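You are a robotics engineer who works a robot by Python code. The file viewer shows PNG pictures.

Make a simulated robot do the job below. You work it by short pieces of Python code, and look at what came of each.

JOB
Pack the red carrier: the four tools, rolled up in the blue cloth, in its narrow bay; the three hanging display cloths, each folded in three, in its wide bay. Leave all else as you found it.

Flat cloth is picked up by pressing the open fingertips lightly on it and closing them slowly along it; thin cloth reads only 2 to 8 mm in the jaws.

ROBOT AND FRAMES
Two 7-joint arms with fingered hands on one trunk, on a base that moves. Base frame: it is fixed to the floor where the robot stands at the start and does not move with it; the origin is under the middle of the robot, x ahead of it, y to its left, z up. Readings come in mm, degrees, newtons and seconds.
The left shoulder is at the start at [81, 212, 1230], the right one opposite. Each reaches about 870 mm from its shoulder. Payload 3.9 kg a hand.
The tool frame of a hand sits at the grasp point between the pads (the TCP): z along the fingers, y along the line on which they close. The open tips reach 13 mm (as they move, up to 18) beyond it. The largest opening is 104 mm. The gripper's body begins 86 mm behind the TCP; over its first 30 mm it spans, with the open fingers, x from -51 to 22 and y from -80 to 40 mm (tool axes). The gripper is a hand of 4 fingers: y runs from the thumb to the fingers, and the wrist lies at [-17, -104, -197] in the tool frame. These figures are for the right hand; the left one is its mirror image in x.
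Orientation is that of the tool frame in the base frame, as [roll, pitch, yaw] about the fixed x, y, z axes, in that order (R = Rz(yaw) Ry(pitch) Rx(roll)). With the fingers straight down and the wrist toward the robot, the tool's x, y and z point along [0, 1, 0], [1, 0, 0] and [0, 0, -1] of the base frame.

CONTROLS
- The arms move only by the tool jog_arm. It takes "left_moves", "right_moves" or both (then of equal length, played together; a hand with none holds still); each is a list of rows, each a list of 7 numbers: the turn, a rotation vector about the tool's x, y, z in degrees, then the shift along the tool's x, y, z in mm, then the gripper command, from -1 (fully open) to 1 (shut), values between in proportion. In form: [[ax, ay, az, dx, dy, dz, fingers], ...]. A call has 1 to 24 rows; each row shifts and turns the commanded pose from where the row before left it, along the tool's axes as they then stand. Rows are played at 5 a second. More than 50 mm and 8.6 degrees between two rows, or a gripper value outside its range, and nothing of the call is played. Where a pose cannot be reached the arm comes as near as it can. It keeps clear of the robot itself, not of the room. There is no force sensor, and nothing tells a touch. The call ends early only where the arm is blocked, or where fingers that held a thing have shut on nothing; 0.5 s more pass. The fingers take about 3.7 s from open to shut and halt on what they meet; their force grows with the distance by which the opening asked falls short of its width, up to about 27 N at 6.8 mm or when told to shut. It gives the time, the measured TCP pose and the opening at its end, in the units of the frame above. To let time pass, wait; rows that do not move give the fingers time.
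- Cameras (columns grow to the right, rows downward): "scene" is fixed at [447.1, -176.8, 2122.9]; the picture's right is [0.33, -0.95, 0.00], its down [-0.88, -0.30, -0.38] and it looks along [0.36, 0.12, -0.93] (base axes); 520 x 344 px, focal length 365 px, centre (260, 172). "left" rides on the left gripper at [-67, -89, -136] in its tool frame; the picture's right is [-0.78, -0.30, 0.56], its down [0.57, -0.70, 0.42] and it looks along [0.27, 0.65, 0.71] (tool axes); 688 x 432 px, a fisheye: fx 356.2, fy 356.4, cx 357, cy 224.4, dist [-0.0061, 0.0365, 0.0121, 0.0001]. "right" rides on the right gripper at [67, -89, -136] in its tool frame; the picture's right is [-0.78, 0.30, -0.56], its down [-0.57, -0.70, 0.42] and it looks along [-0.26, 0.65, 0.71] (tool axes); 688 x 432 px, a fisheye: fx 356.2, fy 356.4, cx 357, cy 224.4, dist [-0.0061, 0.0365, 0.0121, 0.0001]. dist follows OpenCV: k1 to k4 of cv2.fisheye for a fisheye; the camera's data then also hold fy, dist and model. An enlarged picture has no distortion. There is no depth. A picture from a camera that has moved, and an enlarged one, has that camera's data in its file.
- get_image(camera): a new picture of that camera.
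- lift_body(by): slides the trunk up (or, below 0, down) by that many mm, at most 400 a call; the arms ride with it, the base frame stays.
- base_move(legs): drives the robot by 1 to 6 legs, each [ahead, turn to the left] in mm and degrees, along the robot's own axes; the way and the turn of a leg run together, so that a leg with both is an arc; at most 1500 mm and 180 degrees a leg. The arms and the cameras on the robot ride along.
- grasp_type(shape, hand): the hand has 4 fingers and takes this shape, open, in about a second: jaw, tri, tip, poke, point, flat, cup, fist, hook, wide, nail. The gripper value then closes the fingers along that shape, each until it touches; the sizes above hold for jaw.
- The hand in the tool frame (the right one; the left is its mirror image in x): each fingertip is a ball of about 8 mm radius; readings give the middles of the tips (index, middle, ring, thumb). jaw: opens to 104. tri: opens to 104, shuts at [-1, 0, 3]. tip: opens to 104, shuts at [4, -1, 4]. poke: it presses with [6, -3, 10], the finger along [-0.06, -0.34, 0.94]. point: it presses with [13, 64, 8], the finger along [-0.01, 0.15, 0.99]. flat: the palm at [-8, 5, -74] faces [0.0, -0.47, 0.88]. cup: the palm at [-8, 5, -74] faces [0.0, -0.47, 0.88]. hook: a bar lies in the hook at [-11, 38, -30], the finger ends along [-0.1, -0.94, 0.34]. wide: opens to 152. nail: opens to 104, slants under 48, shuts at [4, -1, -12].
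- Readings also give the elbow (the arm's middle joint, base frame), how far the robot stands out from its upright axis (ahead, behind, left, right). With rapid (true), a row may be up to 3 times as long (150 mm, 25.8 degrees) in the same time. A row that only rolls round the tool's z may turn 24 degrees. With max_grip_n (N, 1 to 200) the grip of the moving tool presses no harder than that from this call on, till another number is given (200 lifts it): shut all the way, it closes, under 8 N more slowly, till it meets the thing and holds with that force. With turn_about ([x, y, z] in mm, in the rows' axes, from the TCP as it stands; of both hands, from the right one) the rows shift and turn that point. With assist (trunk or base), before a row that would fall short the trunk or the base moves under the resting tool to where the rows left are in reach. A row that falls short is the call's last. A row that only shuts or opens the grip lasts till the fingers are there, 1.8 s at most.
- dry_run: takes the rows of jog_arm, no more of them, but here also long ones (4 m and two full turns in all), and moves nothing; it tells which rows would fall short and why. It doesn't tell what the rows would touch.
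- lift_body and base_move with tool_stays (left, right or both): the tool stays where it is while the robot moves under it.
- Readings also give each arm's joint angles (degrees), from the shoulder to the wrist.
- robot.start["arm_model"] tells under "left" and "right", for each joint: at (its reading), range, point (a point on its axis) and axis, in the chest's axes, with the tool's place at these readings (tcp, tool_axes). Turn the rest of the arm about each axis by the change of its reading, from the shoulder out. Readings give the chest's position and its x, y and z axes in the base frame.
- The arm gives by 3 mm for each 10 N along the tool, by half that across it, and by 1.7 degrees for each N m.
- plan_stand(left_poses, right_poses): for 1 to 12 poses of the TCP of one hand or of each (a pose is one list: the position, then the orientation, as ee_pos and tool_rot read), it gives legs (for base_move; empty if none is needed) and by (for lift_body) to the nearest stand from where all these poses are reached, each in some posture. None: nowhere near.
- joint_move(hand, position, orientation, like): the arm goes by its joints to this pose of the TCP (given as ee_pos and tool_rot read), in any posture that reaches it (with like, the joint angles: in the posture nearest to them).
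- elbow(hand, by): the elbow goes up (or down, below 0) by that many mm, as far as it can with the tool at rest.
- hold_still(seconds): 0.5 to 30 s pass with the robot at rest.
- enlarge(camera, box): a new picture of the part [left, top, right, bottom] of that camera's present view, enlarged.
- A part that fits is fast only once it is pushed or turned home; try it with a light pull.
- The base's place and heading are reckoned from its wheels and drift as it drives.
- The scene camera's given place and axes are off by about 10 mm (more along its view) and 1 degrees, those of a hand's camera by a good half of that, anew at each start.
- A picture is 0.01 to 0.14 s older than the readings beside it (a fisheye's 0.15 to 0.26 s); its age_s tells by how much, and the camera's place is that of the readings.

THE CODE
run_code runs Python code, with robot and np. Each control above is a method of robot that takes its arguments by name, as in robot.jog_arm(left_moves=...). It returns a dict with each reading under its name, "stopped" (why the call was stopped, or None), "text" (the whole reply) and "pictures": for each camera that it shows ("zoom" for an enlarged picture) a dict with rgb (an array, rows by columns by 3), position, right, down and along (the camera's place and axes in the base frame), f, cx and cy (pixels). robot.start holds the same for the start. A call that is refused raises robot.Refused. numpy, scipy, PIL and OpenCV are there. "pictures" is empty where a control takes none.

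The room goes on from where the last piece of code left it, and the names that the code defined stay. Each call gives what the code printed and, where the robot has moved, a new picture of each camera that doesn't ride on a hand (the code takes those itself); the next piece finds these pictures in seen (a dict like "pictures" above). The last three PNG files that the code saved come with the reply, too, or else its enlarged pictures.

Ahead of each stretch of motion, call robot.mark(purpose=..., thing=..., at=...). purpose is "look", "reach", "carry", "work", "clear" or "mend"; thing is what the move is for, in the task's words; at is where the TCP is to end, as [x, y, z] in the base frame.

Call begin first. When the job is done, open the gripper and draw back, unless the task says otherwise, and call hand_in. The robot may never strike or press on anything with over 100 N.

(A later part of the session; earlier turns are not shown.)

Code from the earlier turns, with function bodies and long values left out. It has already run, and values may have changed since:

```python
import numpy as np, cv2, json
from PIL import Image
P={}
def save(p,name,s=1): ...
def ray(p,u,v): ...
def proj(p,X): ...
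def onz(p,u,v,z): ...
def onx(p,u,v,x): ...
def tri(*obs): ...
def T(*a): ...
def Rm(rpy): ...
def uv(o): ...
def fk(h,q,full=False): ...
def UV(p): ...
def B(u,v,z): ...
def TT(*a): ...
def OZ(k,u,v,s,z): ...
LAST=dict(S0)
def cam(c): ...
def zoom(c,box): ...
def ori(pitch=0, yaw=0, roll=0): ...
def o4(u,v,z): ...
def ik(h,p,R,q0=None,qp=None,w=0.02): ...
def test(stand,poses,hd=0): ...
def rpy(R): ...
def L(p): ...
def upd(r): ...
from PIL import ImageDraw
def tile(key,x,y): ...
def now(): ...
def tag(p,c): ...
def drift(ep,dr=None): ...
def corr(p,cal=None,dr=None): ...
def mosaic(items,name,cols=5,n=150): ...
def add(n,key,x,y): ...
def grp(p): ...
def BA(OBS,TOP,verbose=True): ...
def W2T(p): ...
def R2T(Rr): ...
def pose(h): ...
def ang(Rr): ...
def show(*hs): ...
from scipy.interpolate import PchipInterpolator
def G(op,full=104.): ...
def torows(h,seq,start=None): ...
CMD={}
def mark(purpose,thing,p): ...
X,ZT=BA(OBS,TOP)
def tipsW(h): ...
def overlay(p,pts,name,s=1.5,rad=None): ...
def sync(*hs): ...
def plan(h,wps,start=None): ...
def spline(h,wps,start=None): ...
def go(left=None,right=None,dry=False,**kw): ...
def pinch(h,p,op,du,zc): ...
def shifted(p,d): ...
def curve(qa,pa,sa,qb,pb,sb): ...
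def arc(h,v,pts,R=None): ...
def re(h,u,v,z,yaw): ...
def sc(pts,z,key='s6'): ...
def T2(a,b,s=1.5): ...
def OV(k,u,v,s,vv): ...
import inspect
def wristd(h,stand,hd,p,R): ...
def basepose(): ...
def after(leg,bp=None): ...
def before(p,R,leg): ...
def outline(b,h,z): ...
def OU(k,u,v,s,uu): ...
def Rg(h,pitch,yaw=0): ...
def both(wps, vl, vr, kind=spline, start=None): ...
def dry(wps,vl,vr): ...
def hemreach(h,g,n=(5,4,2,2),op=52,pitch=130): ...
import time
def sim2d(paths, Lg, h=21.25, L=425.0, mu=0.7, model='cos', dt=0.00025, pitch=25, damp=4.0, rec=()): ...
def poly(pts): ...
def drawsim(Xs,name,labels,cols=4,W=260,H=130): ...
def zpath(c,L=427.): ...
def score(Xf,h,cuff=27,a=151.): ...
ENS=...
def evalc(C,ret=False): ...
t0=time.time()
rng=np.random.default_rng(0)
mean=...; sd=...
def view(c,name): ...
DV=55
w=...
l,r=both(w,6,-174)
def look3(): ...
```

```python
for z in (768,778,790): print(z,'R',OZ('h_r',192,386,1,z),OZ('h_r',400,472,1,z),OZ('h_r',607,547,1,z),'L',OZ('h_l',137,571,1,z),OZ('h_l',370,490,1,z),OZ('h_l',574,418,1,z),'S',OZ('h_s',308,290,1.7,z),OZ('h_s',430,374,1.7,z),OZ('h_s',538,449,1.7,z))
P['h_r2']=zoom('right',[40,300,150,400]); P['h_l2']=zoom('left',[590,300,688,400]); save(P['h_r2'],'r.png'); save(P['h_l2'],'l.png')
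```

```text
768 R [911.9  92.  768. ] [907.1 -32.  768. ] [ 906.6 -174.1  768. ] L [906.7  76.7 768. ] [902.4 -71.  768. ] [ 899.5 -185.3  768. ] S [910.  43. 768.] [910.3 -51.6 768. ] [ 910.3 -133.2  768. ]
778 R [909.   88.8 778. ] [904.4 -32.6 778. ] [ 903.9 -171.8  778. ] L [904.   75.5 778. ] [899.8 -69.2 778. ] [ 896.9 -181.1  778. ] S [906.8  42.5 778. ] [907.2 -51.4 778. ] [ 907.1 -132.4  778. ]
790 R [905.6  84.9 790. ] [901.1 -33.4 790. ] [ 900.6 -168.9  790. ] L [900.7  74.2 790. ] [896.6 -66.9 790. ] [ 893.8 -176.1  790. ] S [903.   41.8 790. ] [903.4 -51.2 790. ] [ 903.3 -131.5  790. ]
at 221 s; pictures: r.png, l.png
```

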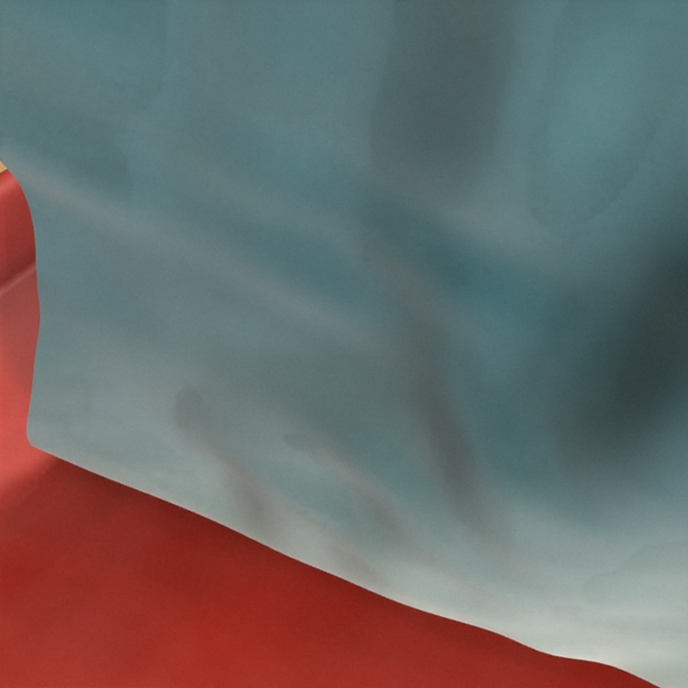

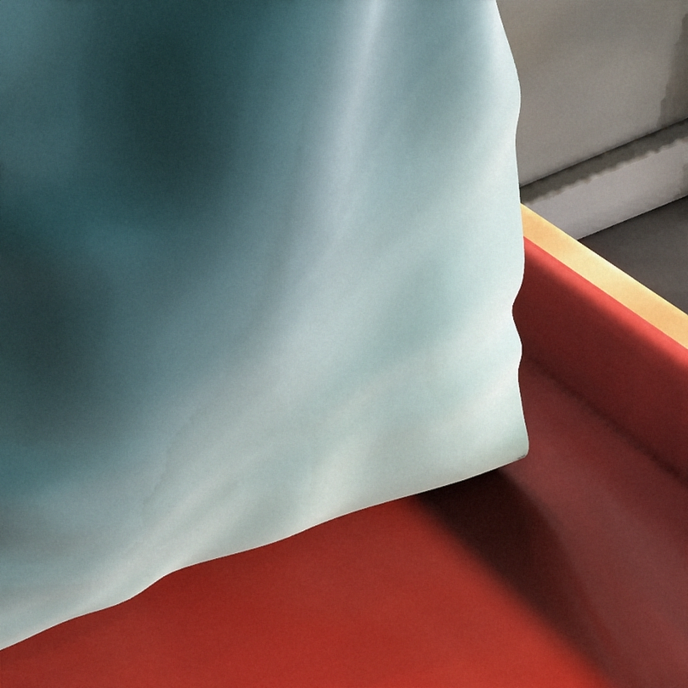

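```python
def ppath(pts):
    ts=np.cumsum([p[2] for p in pts]); f=PchipInterpolator(ts,np.array([p[:2] for p in pts],float)); return f(np.arange(ts[-1]+1))
def zpath(c):
    x1,h1,xm,hm,x2,h2,xn,hn,xe=c
    return ppath([(14,440,0),(14,433,1),(-10,426,3),(-36,420,3),(-71,377,4),(-71,377,4),(x1,h1,8),(xm,hm,6),(x2,h2,7),(x2,h2,3),(xn,hn,6),(xe,40,5),(xe,40,2)])
ENS=[(m,h,E) for m,h,E in [('cos',25.1,[(16,.6),(25,1.)]),('cos',22.5,[(14,1.),(22,.6)]),('cos',20.3,[(16,.6),(25,1.)]),('cos',17.8,[(14,1.),(22,.6)]),('cos',15.2,[(12,.6),(19,1.)]),('lin',19.4,[(10,.6),(14,1.)])]]
def evalc(C,ret=False):
    sc=[];R=[]
    for model,h,E in ENS:
        paths=[zpath(c) for c in C for e in E]
        Xf,o=sim2d(paths,[e[0] for c in C for e in E],h=h,L=427.,mu=np.array([e[1] for c in C for e in E]),model=model,dt=5e-4,pitch=25,rec=(15,23,39))
        sc.append(score(Xf,427/round(427/h)).reshape(len(C),-1)); R.append((o[15],o[23],o[39],Xf))
    return (np.hstack(sc),R) if ret else np.hstack(sc)
def view(c,name):
    S,R=evalc([c],True); lab=[f'{m} h{h} Lg{e[0]} mu{e[1]}' for m,h,E in ENS for e in E]
    W,H=290,150; im=Image.new('RGB',(W*4,H*3),'white'); d=ImageDraw.Draw(im); k=0
    for (m,h,E),Rr in zip(ENS,R):
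        for j in range(len(E)):
            ox,oy=W*(k%4)+225,H*(k//4)+H-8
            for xx in(0,-151): d.line([(ox+xx,oy-40),(ox+xx,oy+5)],fill='lightgray')
            for Xk,c_ in zip(Rr,['red','orange','green','blue']):
                q=Xk[j][1:][::-1]; pts=[(ox+a.real,oy-a.imag-0.5*i) for i,a in enumerate(q) if a.imag<H-35]
                d.line(pts,fill=c_)
            x=Rr[-1][j].real[1:][::-1]; n=len(x); i1=np.argmin(x[:n//2]); i2=i1+np.argmax(x[i1:])
            d.text((ox-220,oy-H+10),lab[k]+f' | {x[0]:.0f} {x[i1]:.0f} {x[i2]:.0f}',fill='black'); k+=1
    im.save(name)
t0=time.time()
mean=np.array([-158,268,-58,239,31,153,-71,72,-117.]); sd=np.array([10,10,14,12,6,12,12,10,3.])
for it in range(6):
    C=mean+sd*rng.standard_normal((30,9)); C[0]=mean; C[:,4]=np.minimum(C[:,4],40)
    S=evalc(C); f=np.sqrt((S**2).mean(1)); i=np.argsort(f)[:8]
    print(it,f[0].round(1),f[i[0]].round(1),S[0].round(0),round(time.time()-t0))
    mean=C[i].mean(0); sd=0.6*sd+0.4*C[i].std(0)
print(mean.round(),sd.round(1)); view(mean,'a.png')
```

```text
0 11.3 11.0 [15. 16. 10. 12. 10. 11.  9.  9. 12.  9.  9. 10.] 15
1 11.1 10.7 [15. 15. 10. 13. 11. 11.  9. 10. 11.  8.  9. 10.] 28
2 10.8 10.0 [14. 15. 10. 13. 11. 11.  9. 10. 10.  7.  8. 10.] 42
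3 10.5 8.8 [14. 14. 10. 13. 11. 11. 10. 10.  9.  7.  8.  8.] 55
4 9.3 8.6 [ 4. 12. 10. 13. 11. 11.  9. 10.  6.  5.  8.  8.] 69
5 8.8 8.5 [ 5.  6. 10. 13. 11. 11.  9. 10.  6.  5.  8.  8.] 83
[-144.  275.  -56.  236.   29.  159.  -57.   67. -107.] [9.3 4.6 7.  5.1 3.7 6.8 7.1 4.3 1.1]
at 221 s; pictures: a.png
```

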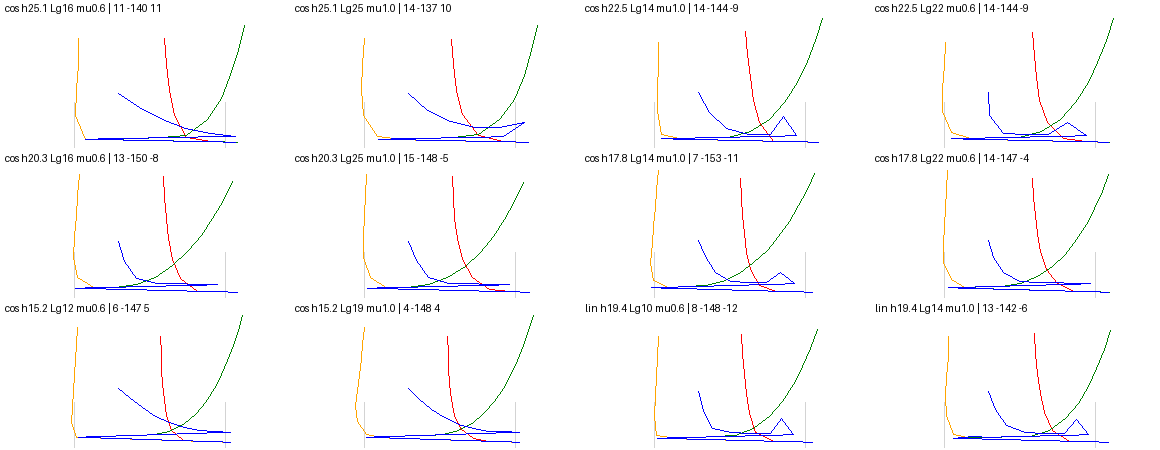

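```python
w=[(824,DV,1049,22,None,8),(918,DV,1008,23,None,6),(1003,DV,927,25,None,7)]
l,r=both(w,6,-174)
go(l,r,dry=True)
mark('work','the teal display cloth',r[-1][0])
go(l,r)
look3()
```

```text
left 21 rows; max step 26.9 0.3
right 21 rows; max step 26.9 0.3
every row is in reach
left fingertips at the last pose, as now bent (base frame): [[977.0, -260.0, 925.0], [984.0, -243.0, 924.0], [986.0, -224.0, 923.0], [970.0, -248.0, 921.0]]
right fingertips at the last pose, as now bent (base frame): [[926.0, -417.0, 926.0], [921.0, -434.0, 923.0], [912.0, -450.0, 925.0], [915.0, -423.0, 922.0]]
left off [ 0.7 -0.2 -0.2] left uvz [1003.7   60.8  926.8] pitch,yaw,roll [25.4 -4.2 -9.1] open 0.0 tips [[-6.6, 3.8, 4.7], [10.8, 5.8, 4.5], [28.3, 0.4, -0.6], [2.1, -7.0, 3.5]] q [ 41.  21. -53.  88. -14. -70.  84.] t 225.8
right off [ 0.3  0.7 -0.4] right uvz [1003.3 -118.3  926.6] pitch,yaw,roll [25.   1.7  3.7] open 0.0 tips [[7.8, 3.9, 4.0], [-11.2, 2.8, 6.2], [-29.5, 1.1, 1.3], [-2.3, -4.8, 2.3]] q [ 37.  44. -42.  90.  24. -35.  43.] t 225.8
at 226 s; pictures: scene, a.png, r.png, l.png
```

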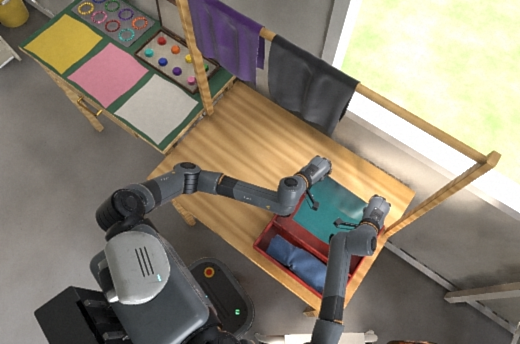

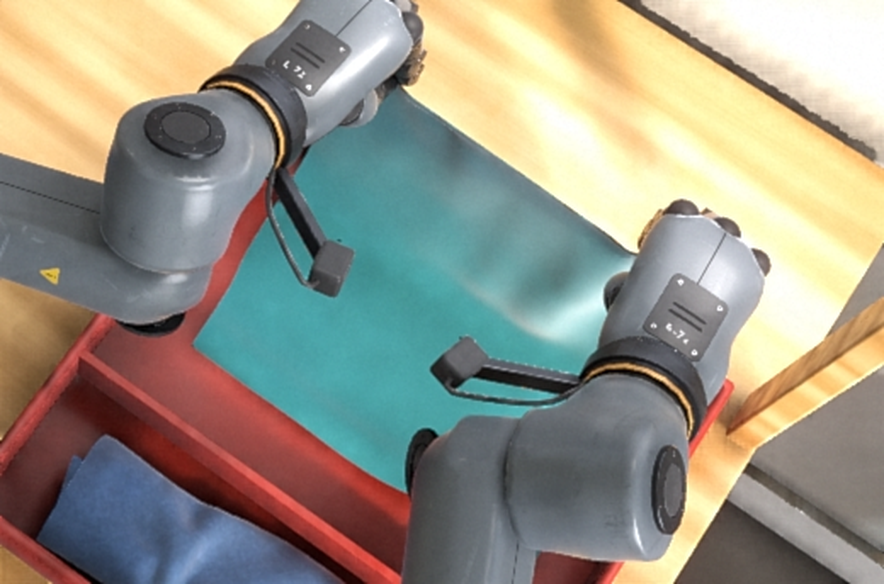

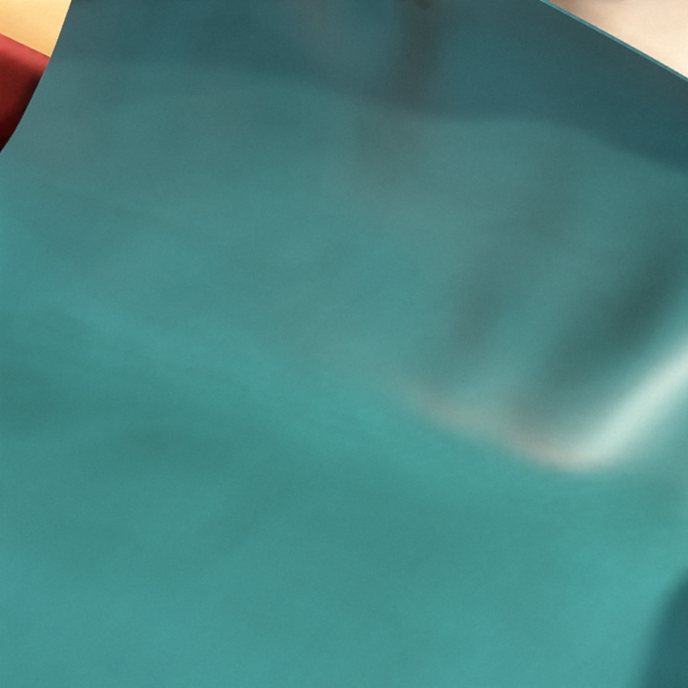

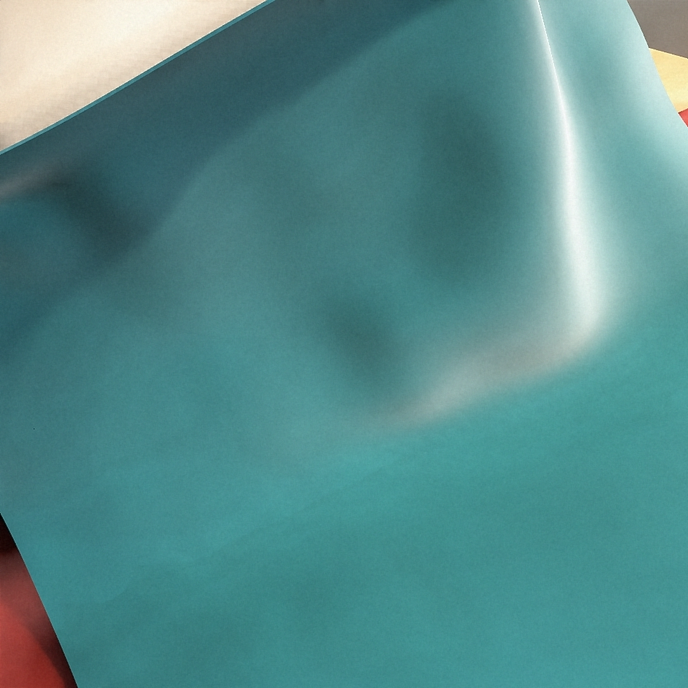

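```python
for z in (772,785): print(z,'fold',[list(OZ('h_s',a,b,1.7,z)) for a,b in [(193,345),(300,425),(404,491)]])
for z in (775,790): print(z,'bend S',OZ('h_s',470,295,1.7,z),OZ('h_s',550,340,1.7,z),'R',OZ('h_r',430,412,1,z),OZ('h_r',580,465,1,z),'L',OZ('h_l',400,415,1,z),OZ('h_l',595,335,1,z))
print(TT(('h_s',550,340,1.7),('h_r',580,465,1),('h_l',595,335,1)),TT(('h_s',470,295,1.7),('h_r',430,412,1),('h_l',400,415,1)))
print('left edge',[list(OZ('h_s',a,b,1.7,775)) for a,b in [(215,313),(245,255),(268,218)]])
save(P['left_now'],'l.png',1.5); save(P['right_now'],'r.png',1.5); save(zoom('scene',[285,185,345,240]),'a.png',1.5)
```

```text
772 fold [[np.float64(833.3), np.float64(82.1), np.float64(772.0)], [np.float64(831.2), np.float64(-2.8), np.float64(772.0)], [np.float64(835.4), np.float64(-79.0), np.float64(772.0)]]
785 fold [[np.float64(829.9), np.float64(81.0), np.float64(785.0)], [np.float64(827.8), np.float64(-3.1), np.float64(785.0)], [np.float64(832.0), np.float64(-78.5), np.float64(785.0)]]
775 bend S [968.2 -44.  775. ] [ 973.6 -101.7  775. ] R [972.1 -42.2 775. ] [973.7 -98.5 775. ] L [968.3 -52.4 775. ] [ 968.5 -115.3  775. ]
790 bend S [962.8 -43.9 790. ] [ 968.1 -100.9  790. ] R [965.4 -43.4 790. ] [967.  -96.2 790. ] L [961.9 -48.1 790. ] [ 962.1 -107.3  790. ]
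(array([958.5, -97.3, 807.7]), [4.0, 3.8, 3.8]) (array([957.6, -44.3, 804. ]), [0.5, 1.5, 1.6])
left edge [[np.float64(858.6), np.float64(82.6), np.float64(775.0)], [np.float64(902.8), np.float64(89.1), np.float64(775.0)], [np.float64(933.0), np.float64(91.3), np.float64(775.0)]]
at 226 s; pictures: l.png, r.png, a.png
```

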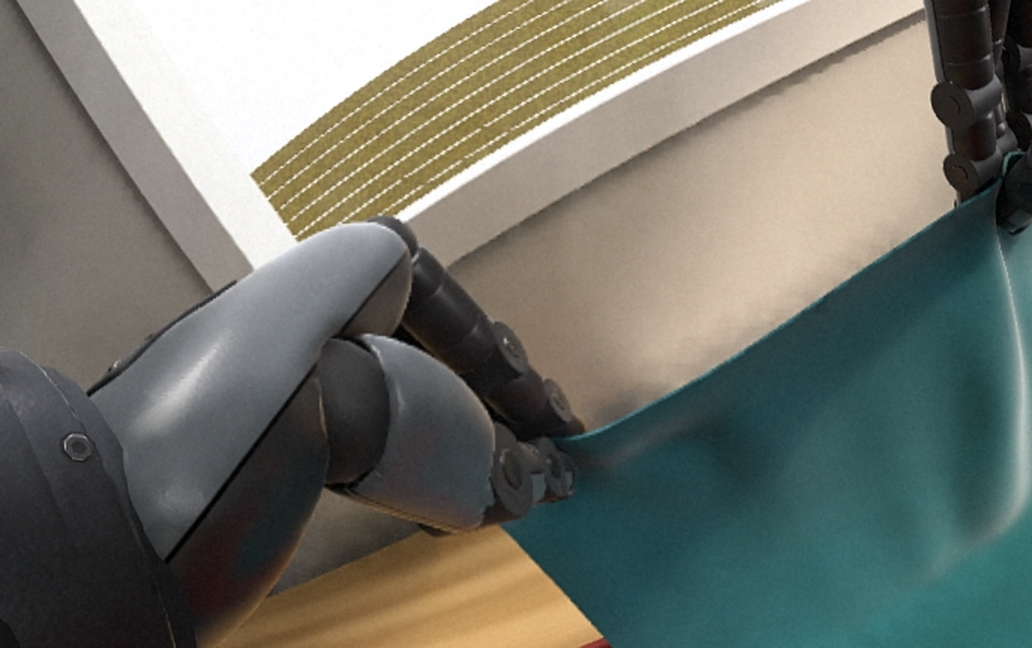

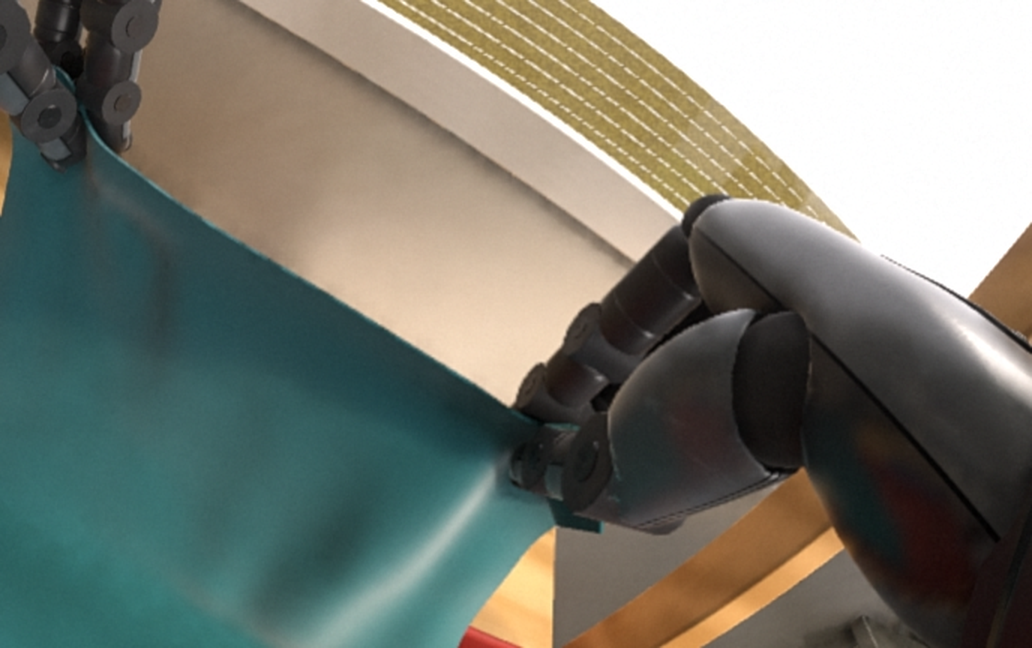

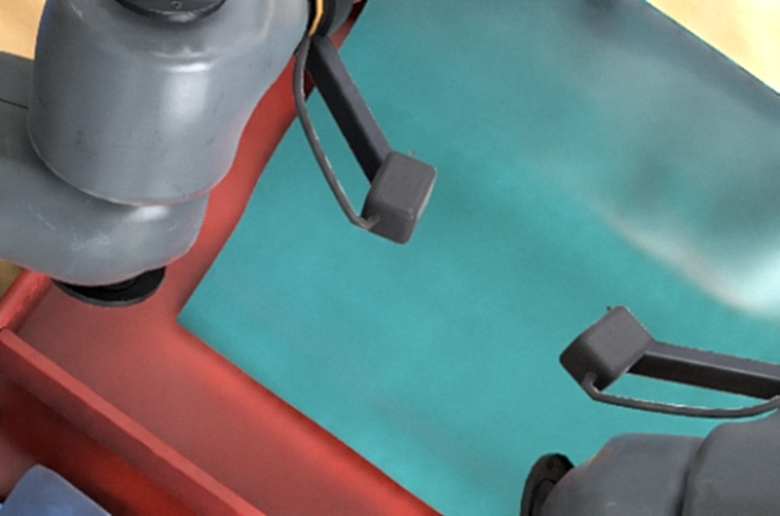

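```python
src=inspect.getsource(sim2d).replace('def sim2d(','def sim2e(').replace('rec=()):','rec=(),X0=None):').replace('V=np.zeros_like(X)','X=np.tile(X0,(Bn,1)); V=np.zeros_like(X)').replace("            X+=dt*V","            V[:,-1]=0; X+=dt*V")
exec(src)
def init(pts,N):
    pts=np.array(pts,float); c=pts[:,0]+1j*pts[:,1]; s=np.r_[0,np.cumsum(np.abs(np.diff(c)))]; t=np.linspace(0,s[-1],N+1)
    Xx=np.interp(t,s,c.real)+1j*np.interp(t,s,c.imag); return np.r_[Xx[0],Xx],s[-1]
def p3(c,start): 
    xa,ha,xn,hn,xe=c; return ppath([(*start,0),(*start,2),(xa,ha,3),(xn,hn,6),(xe,36,5),(xe,36,2)])
E3=[('cos',N,[(14,.8),(22,.8)]) for N in (11,12,13,14,16,18)]+[('lin',14,[(10,.8),(14,.8)])]
def ev3(C,shape,cuff=27):
    out=[];R=[]
    for m,N,E in E3:
        X0,Lf=init(shape,N); paths=[p3(c,shape[0]) for c in C for e in E]
        Xf,o=sim2e(paths,[e[0] for c in C for e in E],h=Lf/N,L=Lf,mu=0.8,model=m,dt=5e-4,pitch=30,rec=(2,5,11),X0=X0)
        x=Xf.real[:,1:][:,::-1]; s=np.arange(N+1)*Lf/N; a=(Lf+cuff)/2; ideal=shape[-1][0]+np.where(s<a,s,2*a-s)
        out.append((np.sqrt(((x-ideal)[:,N//2:]**2).mean(1))+0.15*np.maximum(0,Xf.imag[:,4:].max(1)-10)).reshape(len(C),-1)); R.append((o[2],o[5],o[11],Xf))
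    return np.hstack(out),R,Lf
def view3(c,shape,name):
    S,R,Lf=ev3([c],shape); W,H=250,150; im=Image.new('RGB',(W*4,H*4),'white'); d=ImageDraw.Draw(im); k=0
    for (m,N,E),Rr in zip(E3,R):
        for j in range(len(E)):
            ox,oy=W*(k%4)-800,H*(k//4)+H-8
            for xx in(shape[-1][0],shape[-1][0]+(Lf+27)/2,995): d.line([(ox+xx,oy-40),(ox+xx,oy+5)],fill='lightgray')
            for Xk,c_ in zip(Rr,['red','orange','green','blue']):
                d.line([(ox+a.real,oy-a.imag-0.5*i) for i,a in enumerate(Xk[j][1:][::-1]) if a.imag<H-30],fill=c_)
            d.text((ox+805,oy-H+10),f'{m} N{N} Lg{E[j][0]} | {Rr[-1][j].real.max():.0f}',fill='black'); k+=1
    im.save(name)
shape=[(1003,155),(984,85),(958,30),(938,9),(912,0),(832,0)]
mean=np.array([995,130,925,70,866.]); sd=np.array([10,12,15,12,4.]); t0=time.time()
for it in range(5):
    C=mean+sd*rng.standard_normal((30,5)); C[0]=mean
    S,_,Lf=ev3(C,shape); f=np.sqrt((S**2).mean(1)); i=np.argsort(f)[:8]
    print(it,f[0].round(1),f[i[0]].round(1),S[0].round(0),round(time.time()-t0),Lf)
    mean=C[i].mean(0); sd=0.6*sd+0.4*C[i].std(0)
print(mean.round()); view3(mean,shape,'a.png')
```

```text
0 10.0 7.7 [ 3.  3. 11. 13.  5.  5. 12. 12. 13. 12. 13. 11. 12.  6.] 5 269.88222890457007
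1 7.9 7.7 [ 5.  5. 10. 11.  6.  6. 10.  9.  9.  6.  5.  5. 10.  6.] 10 269.88222890457007
2 8.2 7.7 [ 5.  5. 10. 10.  6.  6. 10.  8.  8.  8.  6.  6. 10. 11.] 15 269.88222890457007
3 7.8 7.7 [ 5.  5. 10. 10.  6.  6. 10.  8.  8.  8.  6.  6. 10.  6.] 20 269.88222890457007
4 7.8 7.5 [ 5.  5. 10. 10.  6.  6. 10.  8.  8.  8.  6.  6. 10.  6.] 26 269.88222890457007
[1001.  127.  917.   55.  872.]
at 226 s; pictures: a.png
```

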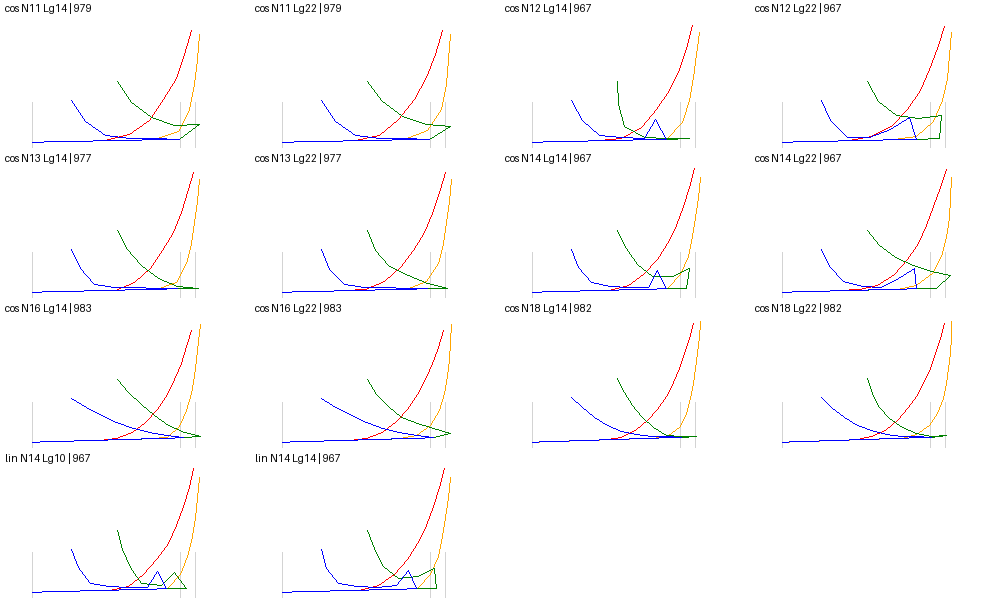

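```python
w=[(998,DV,899,27,None,3),(921,DV,833,32,None,6),(869,DV,807,35,None,5)]
l,r=both(w,6,-174)
mark('work','the teal display cloth',r[-1][0])
go(l,r)
now(); save(P['left_now'],'l.png',1.5); save(P['right_now'],'r.png',1.5); P['h_s']=zoom('scene',[270,160,400,280]); save(P['h_s'],'a.png',2)
```

```text
left off [ 0.4 -2.2  4.6] left uvz [869.4  58.8 811.6] pitch,yaw,roll [35.6 -5.8 -8.7] open 0.0 tips [[-6.5, 4.0, 3.2], [10.8, 5.8, 4.5], [28.3, 0.4, -0.6], [2.1, -7.0, 3.5]] q [ 24.  20. -69.  88. -46. -72. 106.] t 229.5
right off [-0.5 -0.7  0.2] right uvz [ 868.5 -119.7  807.2] pitch,yaw,roll [35.2  2.4  3.1] open 0.0 tips [[7.8, 3.9, 4.0], [-11.2, 2.8, 6.2], [-29.5, 1.1, 1.3], [-1.9, -5.4, 2.7]] q [ -1.  33. -27.  97. -11. -12.  45.] t 229.5
at 230 s; pictures: scene, l.png, r.png, a.png
```

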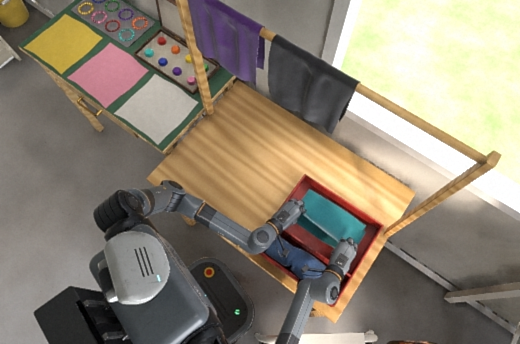

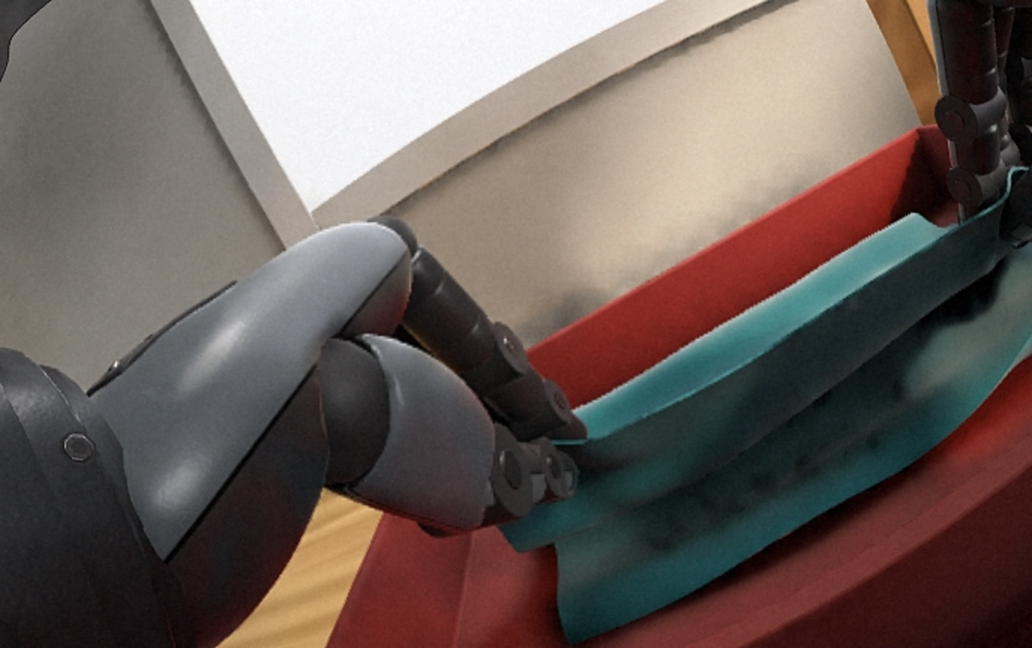

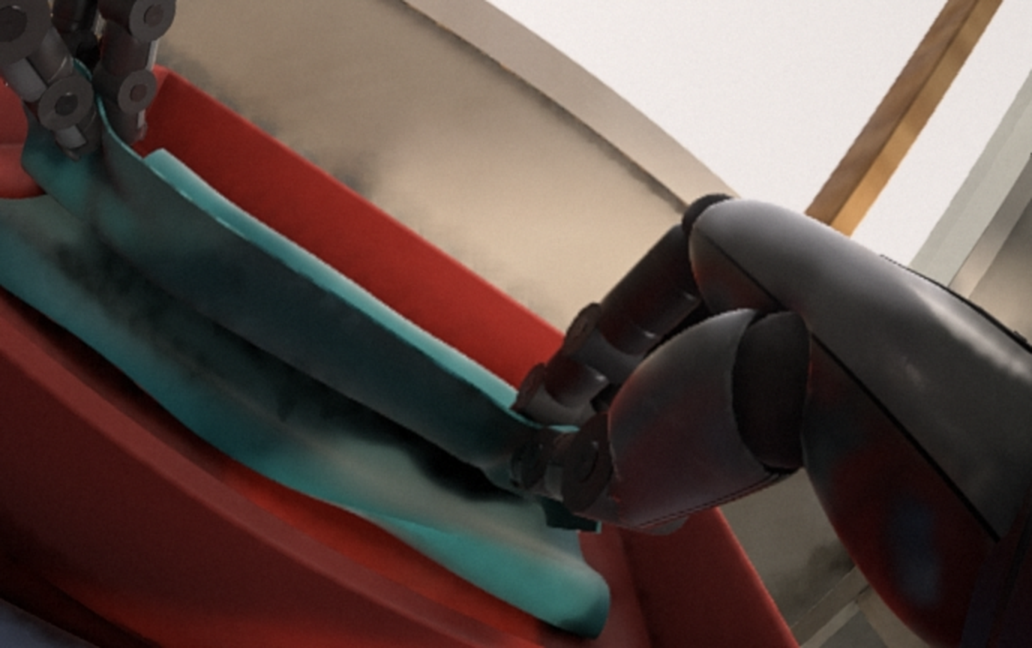

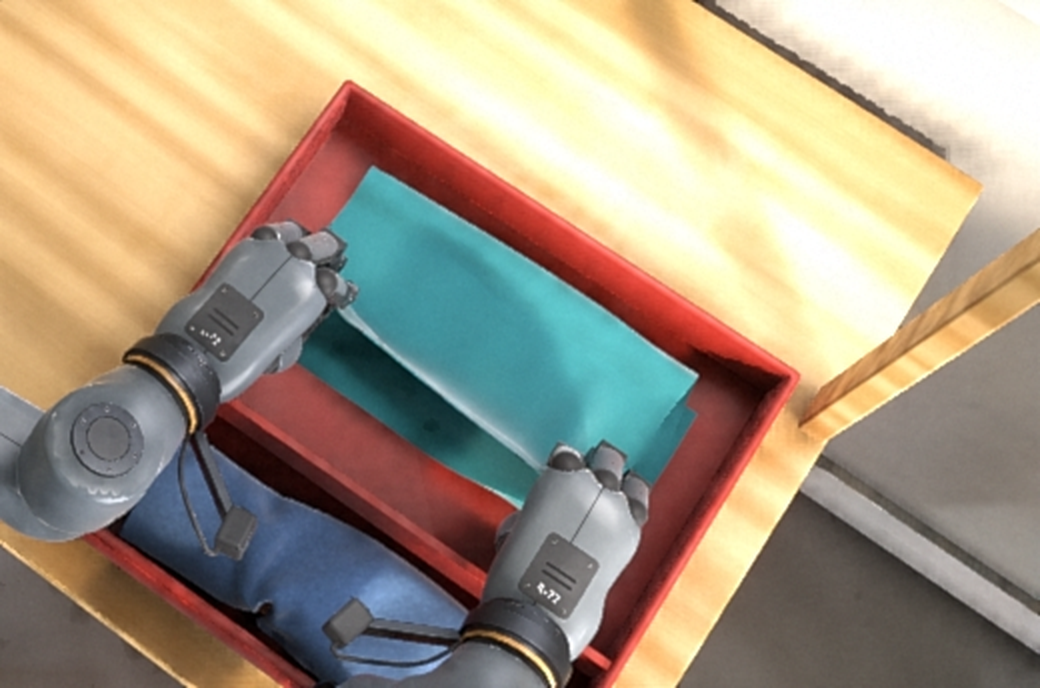

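```python
upd(robot.hold_still(seconds=0.5)); print((pose('left')[0]-CMD['left'][0]).round(1)); show(); print(UV(np.array(LAST['left_elbow'])),UV(np.array(LAST['right_elbow'])))
print('carrier',OZ('h_s',348,81,2,814),OZ('h_s',798,376,2,814))
for z in (775,790): print(z,'far fold',[list(OZ('h_s',a,b,2,z)) for a,b in [(372,166),(540,268),(698,373)]],'under',OZ('h_s',696,412,2,768),'near',[list(OZ('h_s',a,b,2,z)) for a,b in [(298,363),(430,455),(520,505)]])
print(TT(('h_s',372,166,2),('right_now',161,149,1.5)),TT(('h_s',698,373,2),('left_now',915,213,1.5)))
print('near fold ends',OZ('left_now',570,642,1.5,770),OZ('right_now',597,635,1.5,770))
save(zoom('scene',[235,195,315,265]),'a.png',2); save(zoom('right',[0,0,160,220]),'r.png')
```

```text
[ 0.4 -1.9  4.4]
left uvz [869.4  59.1 811.4] pitch,yaw,roll [35.6 -5.7 -8.6] open 0.0 tips [[-6.5, 4.0, 3.2], [10.8, 5.8, 4.5], [28.3, 0.4, -0.6], [2.1, -7.0, 3.5]] q [ 24.  20. -69.  88. -45. -72. 106.] t 230.9
right uvz [ 868.6 -119.4  807.3] pitch,yaw,roll [35.1  2.4  3.1] open 0.0 tips [[7.8, 3.9, 4.0], [-11.2, 2.8, 6.2], [-29.5, 1.1, 1.3], [-1.9, -5.4, 2.7]] q [ -1.  33. -27.  97. -11. -13.  45.] t 230.9
[606.48784512 447.3666435  943.        ] [ 328.36721443 -156.11205106  943.1       ]
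carrier [997.  141.3 814. ] [1001.  -201.9  814. ]
775 far fold [[np.float64(970.5), np.float64(98.3), np.float64(775.0)], [np.float64(977.7), np.float64(-32.1), np.float64(775.0)], [np.float64(978.9), np.float64(-153.4), np.float64(775.0)]] under [ 958.2 -166.3  768. ] near [[np.float64(827.5), np.float64(60.8), np.float64(775.0)], [np.float64(828.6), np.float64(-42.2), np.float64(775.0)], [np.float64(836.2), np.float64(-106.1), np.float64(775.0)]]
790 far fold [[np.float64(965.1), np.float64(96.9), np.float64(790.0)], [np.float64(972.2), np.float64(-32.1), np.float64(790.0)], [np.float64(973.4), np.float64(-152.0), np.float64(790.0)]] under [ 958.2 -166.3  768. ] near [[np.float64(823.7), np.float64(59.8), np.float64(790.0)], [np.float64(824.8), np.float64(-42.1), np.float64(790.0)], [np.float64(832.3), np.float64(-105.3), np.float64(790.0)]]
(array([968.4,  97. , 782.2]), [0.8, 0.8]) (array([ 972.8, -159.2,  777. ]), [7.9, 7.9])
near fold ends [822.9  73.1 770. ] [ 833.1 -164.4  770. ]
at 231 s; pictures: scene, a.png, r.png
```

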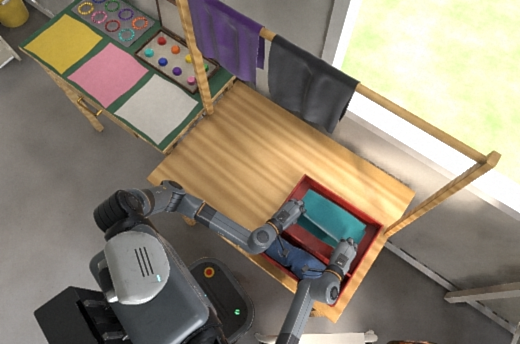

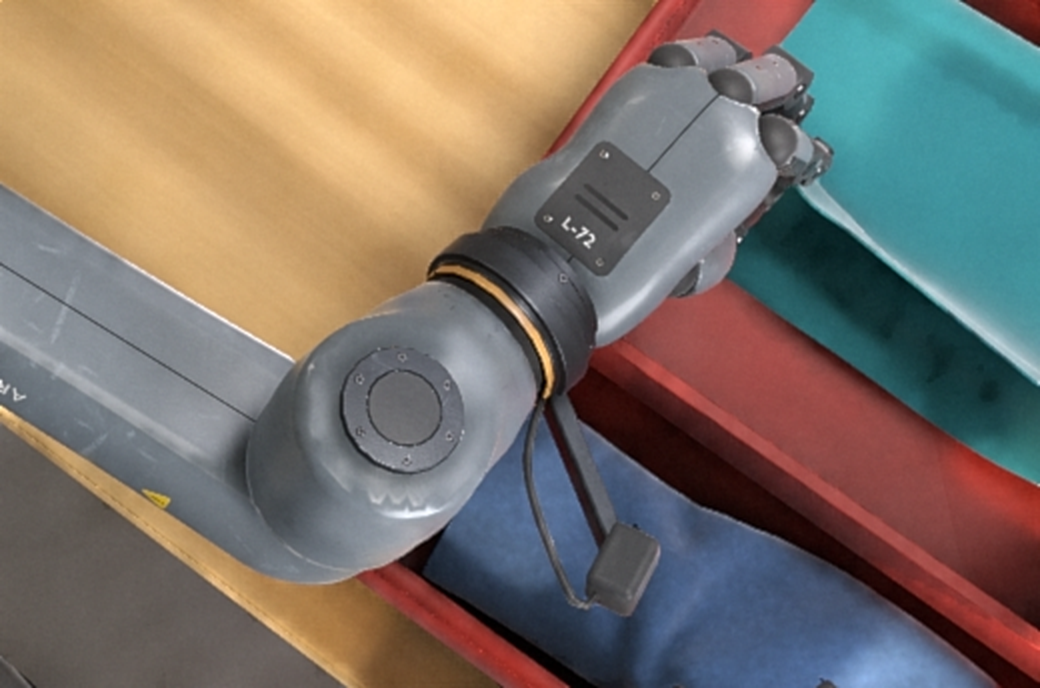

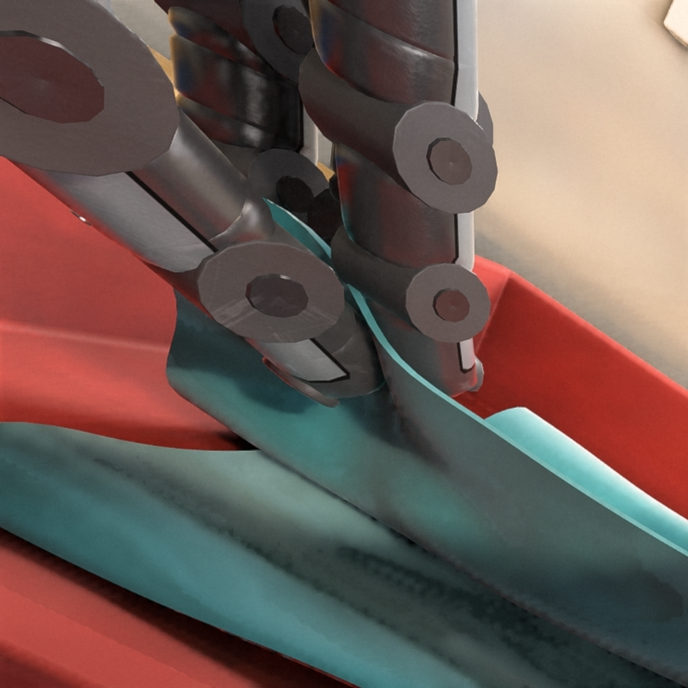

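```python
w=[(863,DV,810,27,None,2),(860,DV,810,26,G(16),3),(838,DV,820,26,None,3),(818,DV,848,28,G(30),2),(812,DV,890,32,G(52),2)]
l,r=both(w,6,-174)
mark('clear','the teal display cloth',r[-1][0])
go(l,r)
now(); save(P['left_now'],'l.png',1.5); save(P['right_now'],'r.png',1.5); P['h_s']=zoom('scene',[270,160,400,280]); save(P['h_s'],'a.png',2)
```

```text
left off [-0.2 -0.3 -0.4] left uvz [811.8  60.7 889.6] pitch,yaw,roll [32.5 -5.6 -8.6] open 51.1 tips [[-10.6, 33.7, 4.0], [11.1, 33.5, 3.8], [32.1, 34.3, 0.0], [0.2, -35.0, 2.1]] q [ 22.  20. -68. 107. -42. -85.  92.] t 233.9
right off [ 0.7 -0.5 -0.4] right uvz [ 812.7 -119.5  889.6] pitch,yaw,roll [32.1  2.1  3.6] open 50.7 tips [[9.6, 33.0, 4.1], [-10.3, 34.3, 4.2], [-31.7, 33.8, 0.3], [-0.6, -35.2, 3.0]] q [ -7.  51. -25. 120.  -4. -25.  53.] t 233.9
at 234 s; pictures: scene, l.png, r.png, a.png
```

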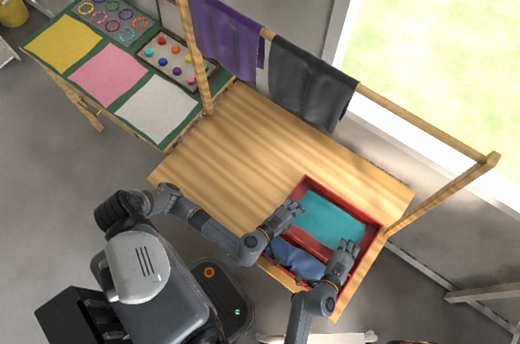

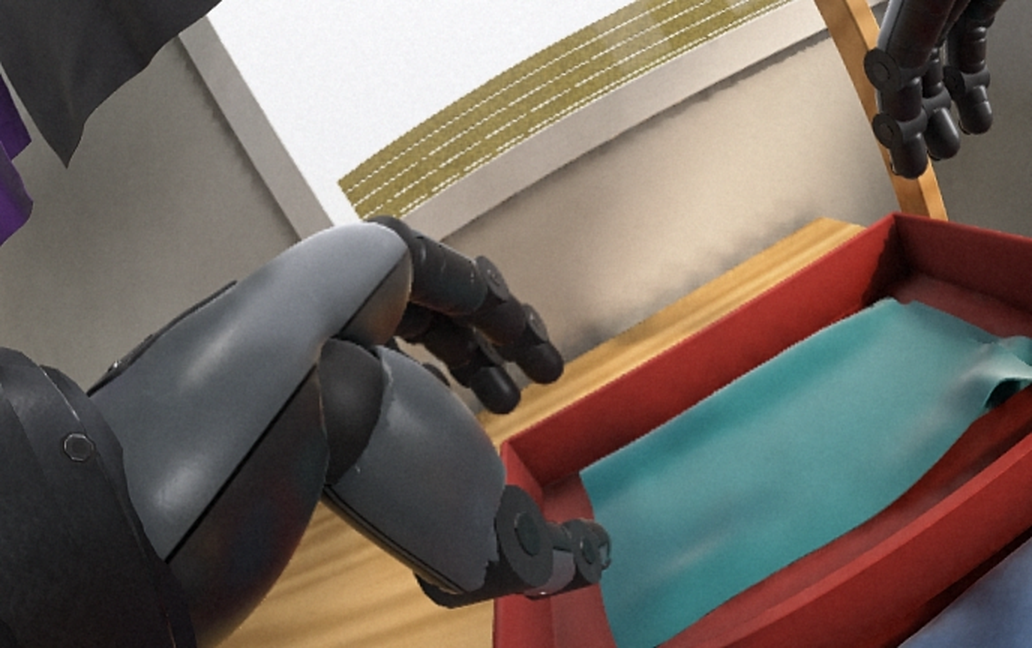

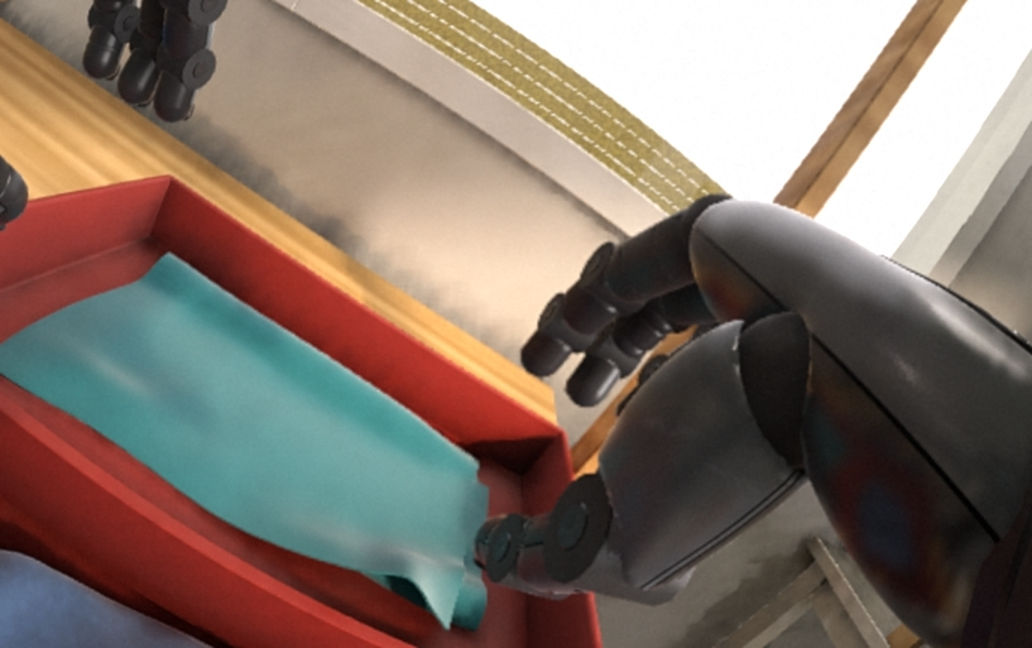

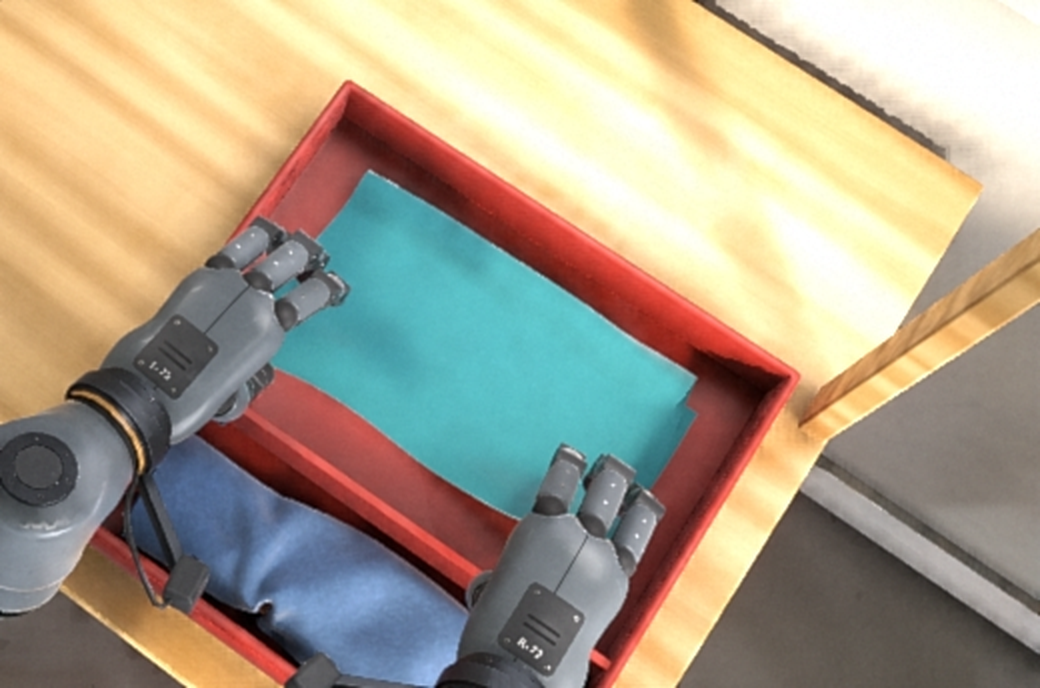

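```python
print('teal far',[list(OZ('h_s',a,b,2,778)) for a,b in [(369,170),(540,270),(696,377)]],'near',[list(OZ('h_s',a,b,2,774)) for a,b in [(278,369),(330,392),(430,468),(517,518)]])
now(); P['k_s']=zoom('scene',[255,25,375,140]); save(P['k_s'],'a.png',2)
P['k_l']=zoom('left',[0,0,180,180]); save(P['k_l'],'l.png')
save(zoom('right',[220,300,350,432]),'r.png')
for n in('blkFL','blkFR','blkBR','blkTL','blkTR'): print(n,UV(X[n]).round(),np.round(np.array(proj(corr(P['k_s']),X[n]))*2))
```

```text
teal far [[np.float64(965.8), np.float64(98.0), np.float64(778.0)], [np.float64(975.4), np.float64(-32.8), np.float64(778.0)], [np.float64(974.8), np.float64(-153.4), np.float64(778.0)]] near [[np.float64(816.6), np.float64(69.1), np.float64(774.0)], [np.float64(824.4), np.float64(33.0), np.float64(774.0)], [np.float64(821.8), np.float64(-46.8), np.float64(774.0)], [np.float64(828.3), np.float64(-109.1), np.float64(774.0)]]
blkFL [1009.  331. 1187.] [245. 397.]
blkFR [ 997.   98. 1196.] [623. 649.]
blkBR [1016.   96. 1238.] [666. 579.]
blkTL [1014.  320. 1430.] [287.  56.]
blkTR [1017.   86. 1427.] [788. 342.]
at 234 s; pictures: a.png, l.png, r.png
```

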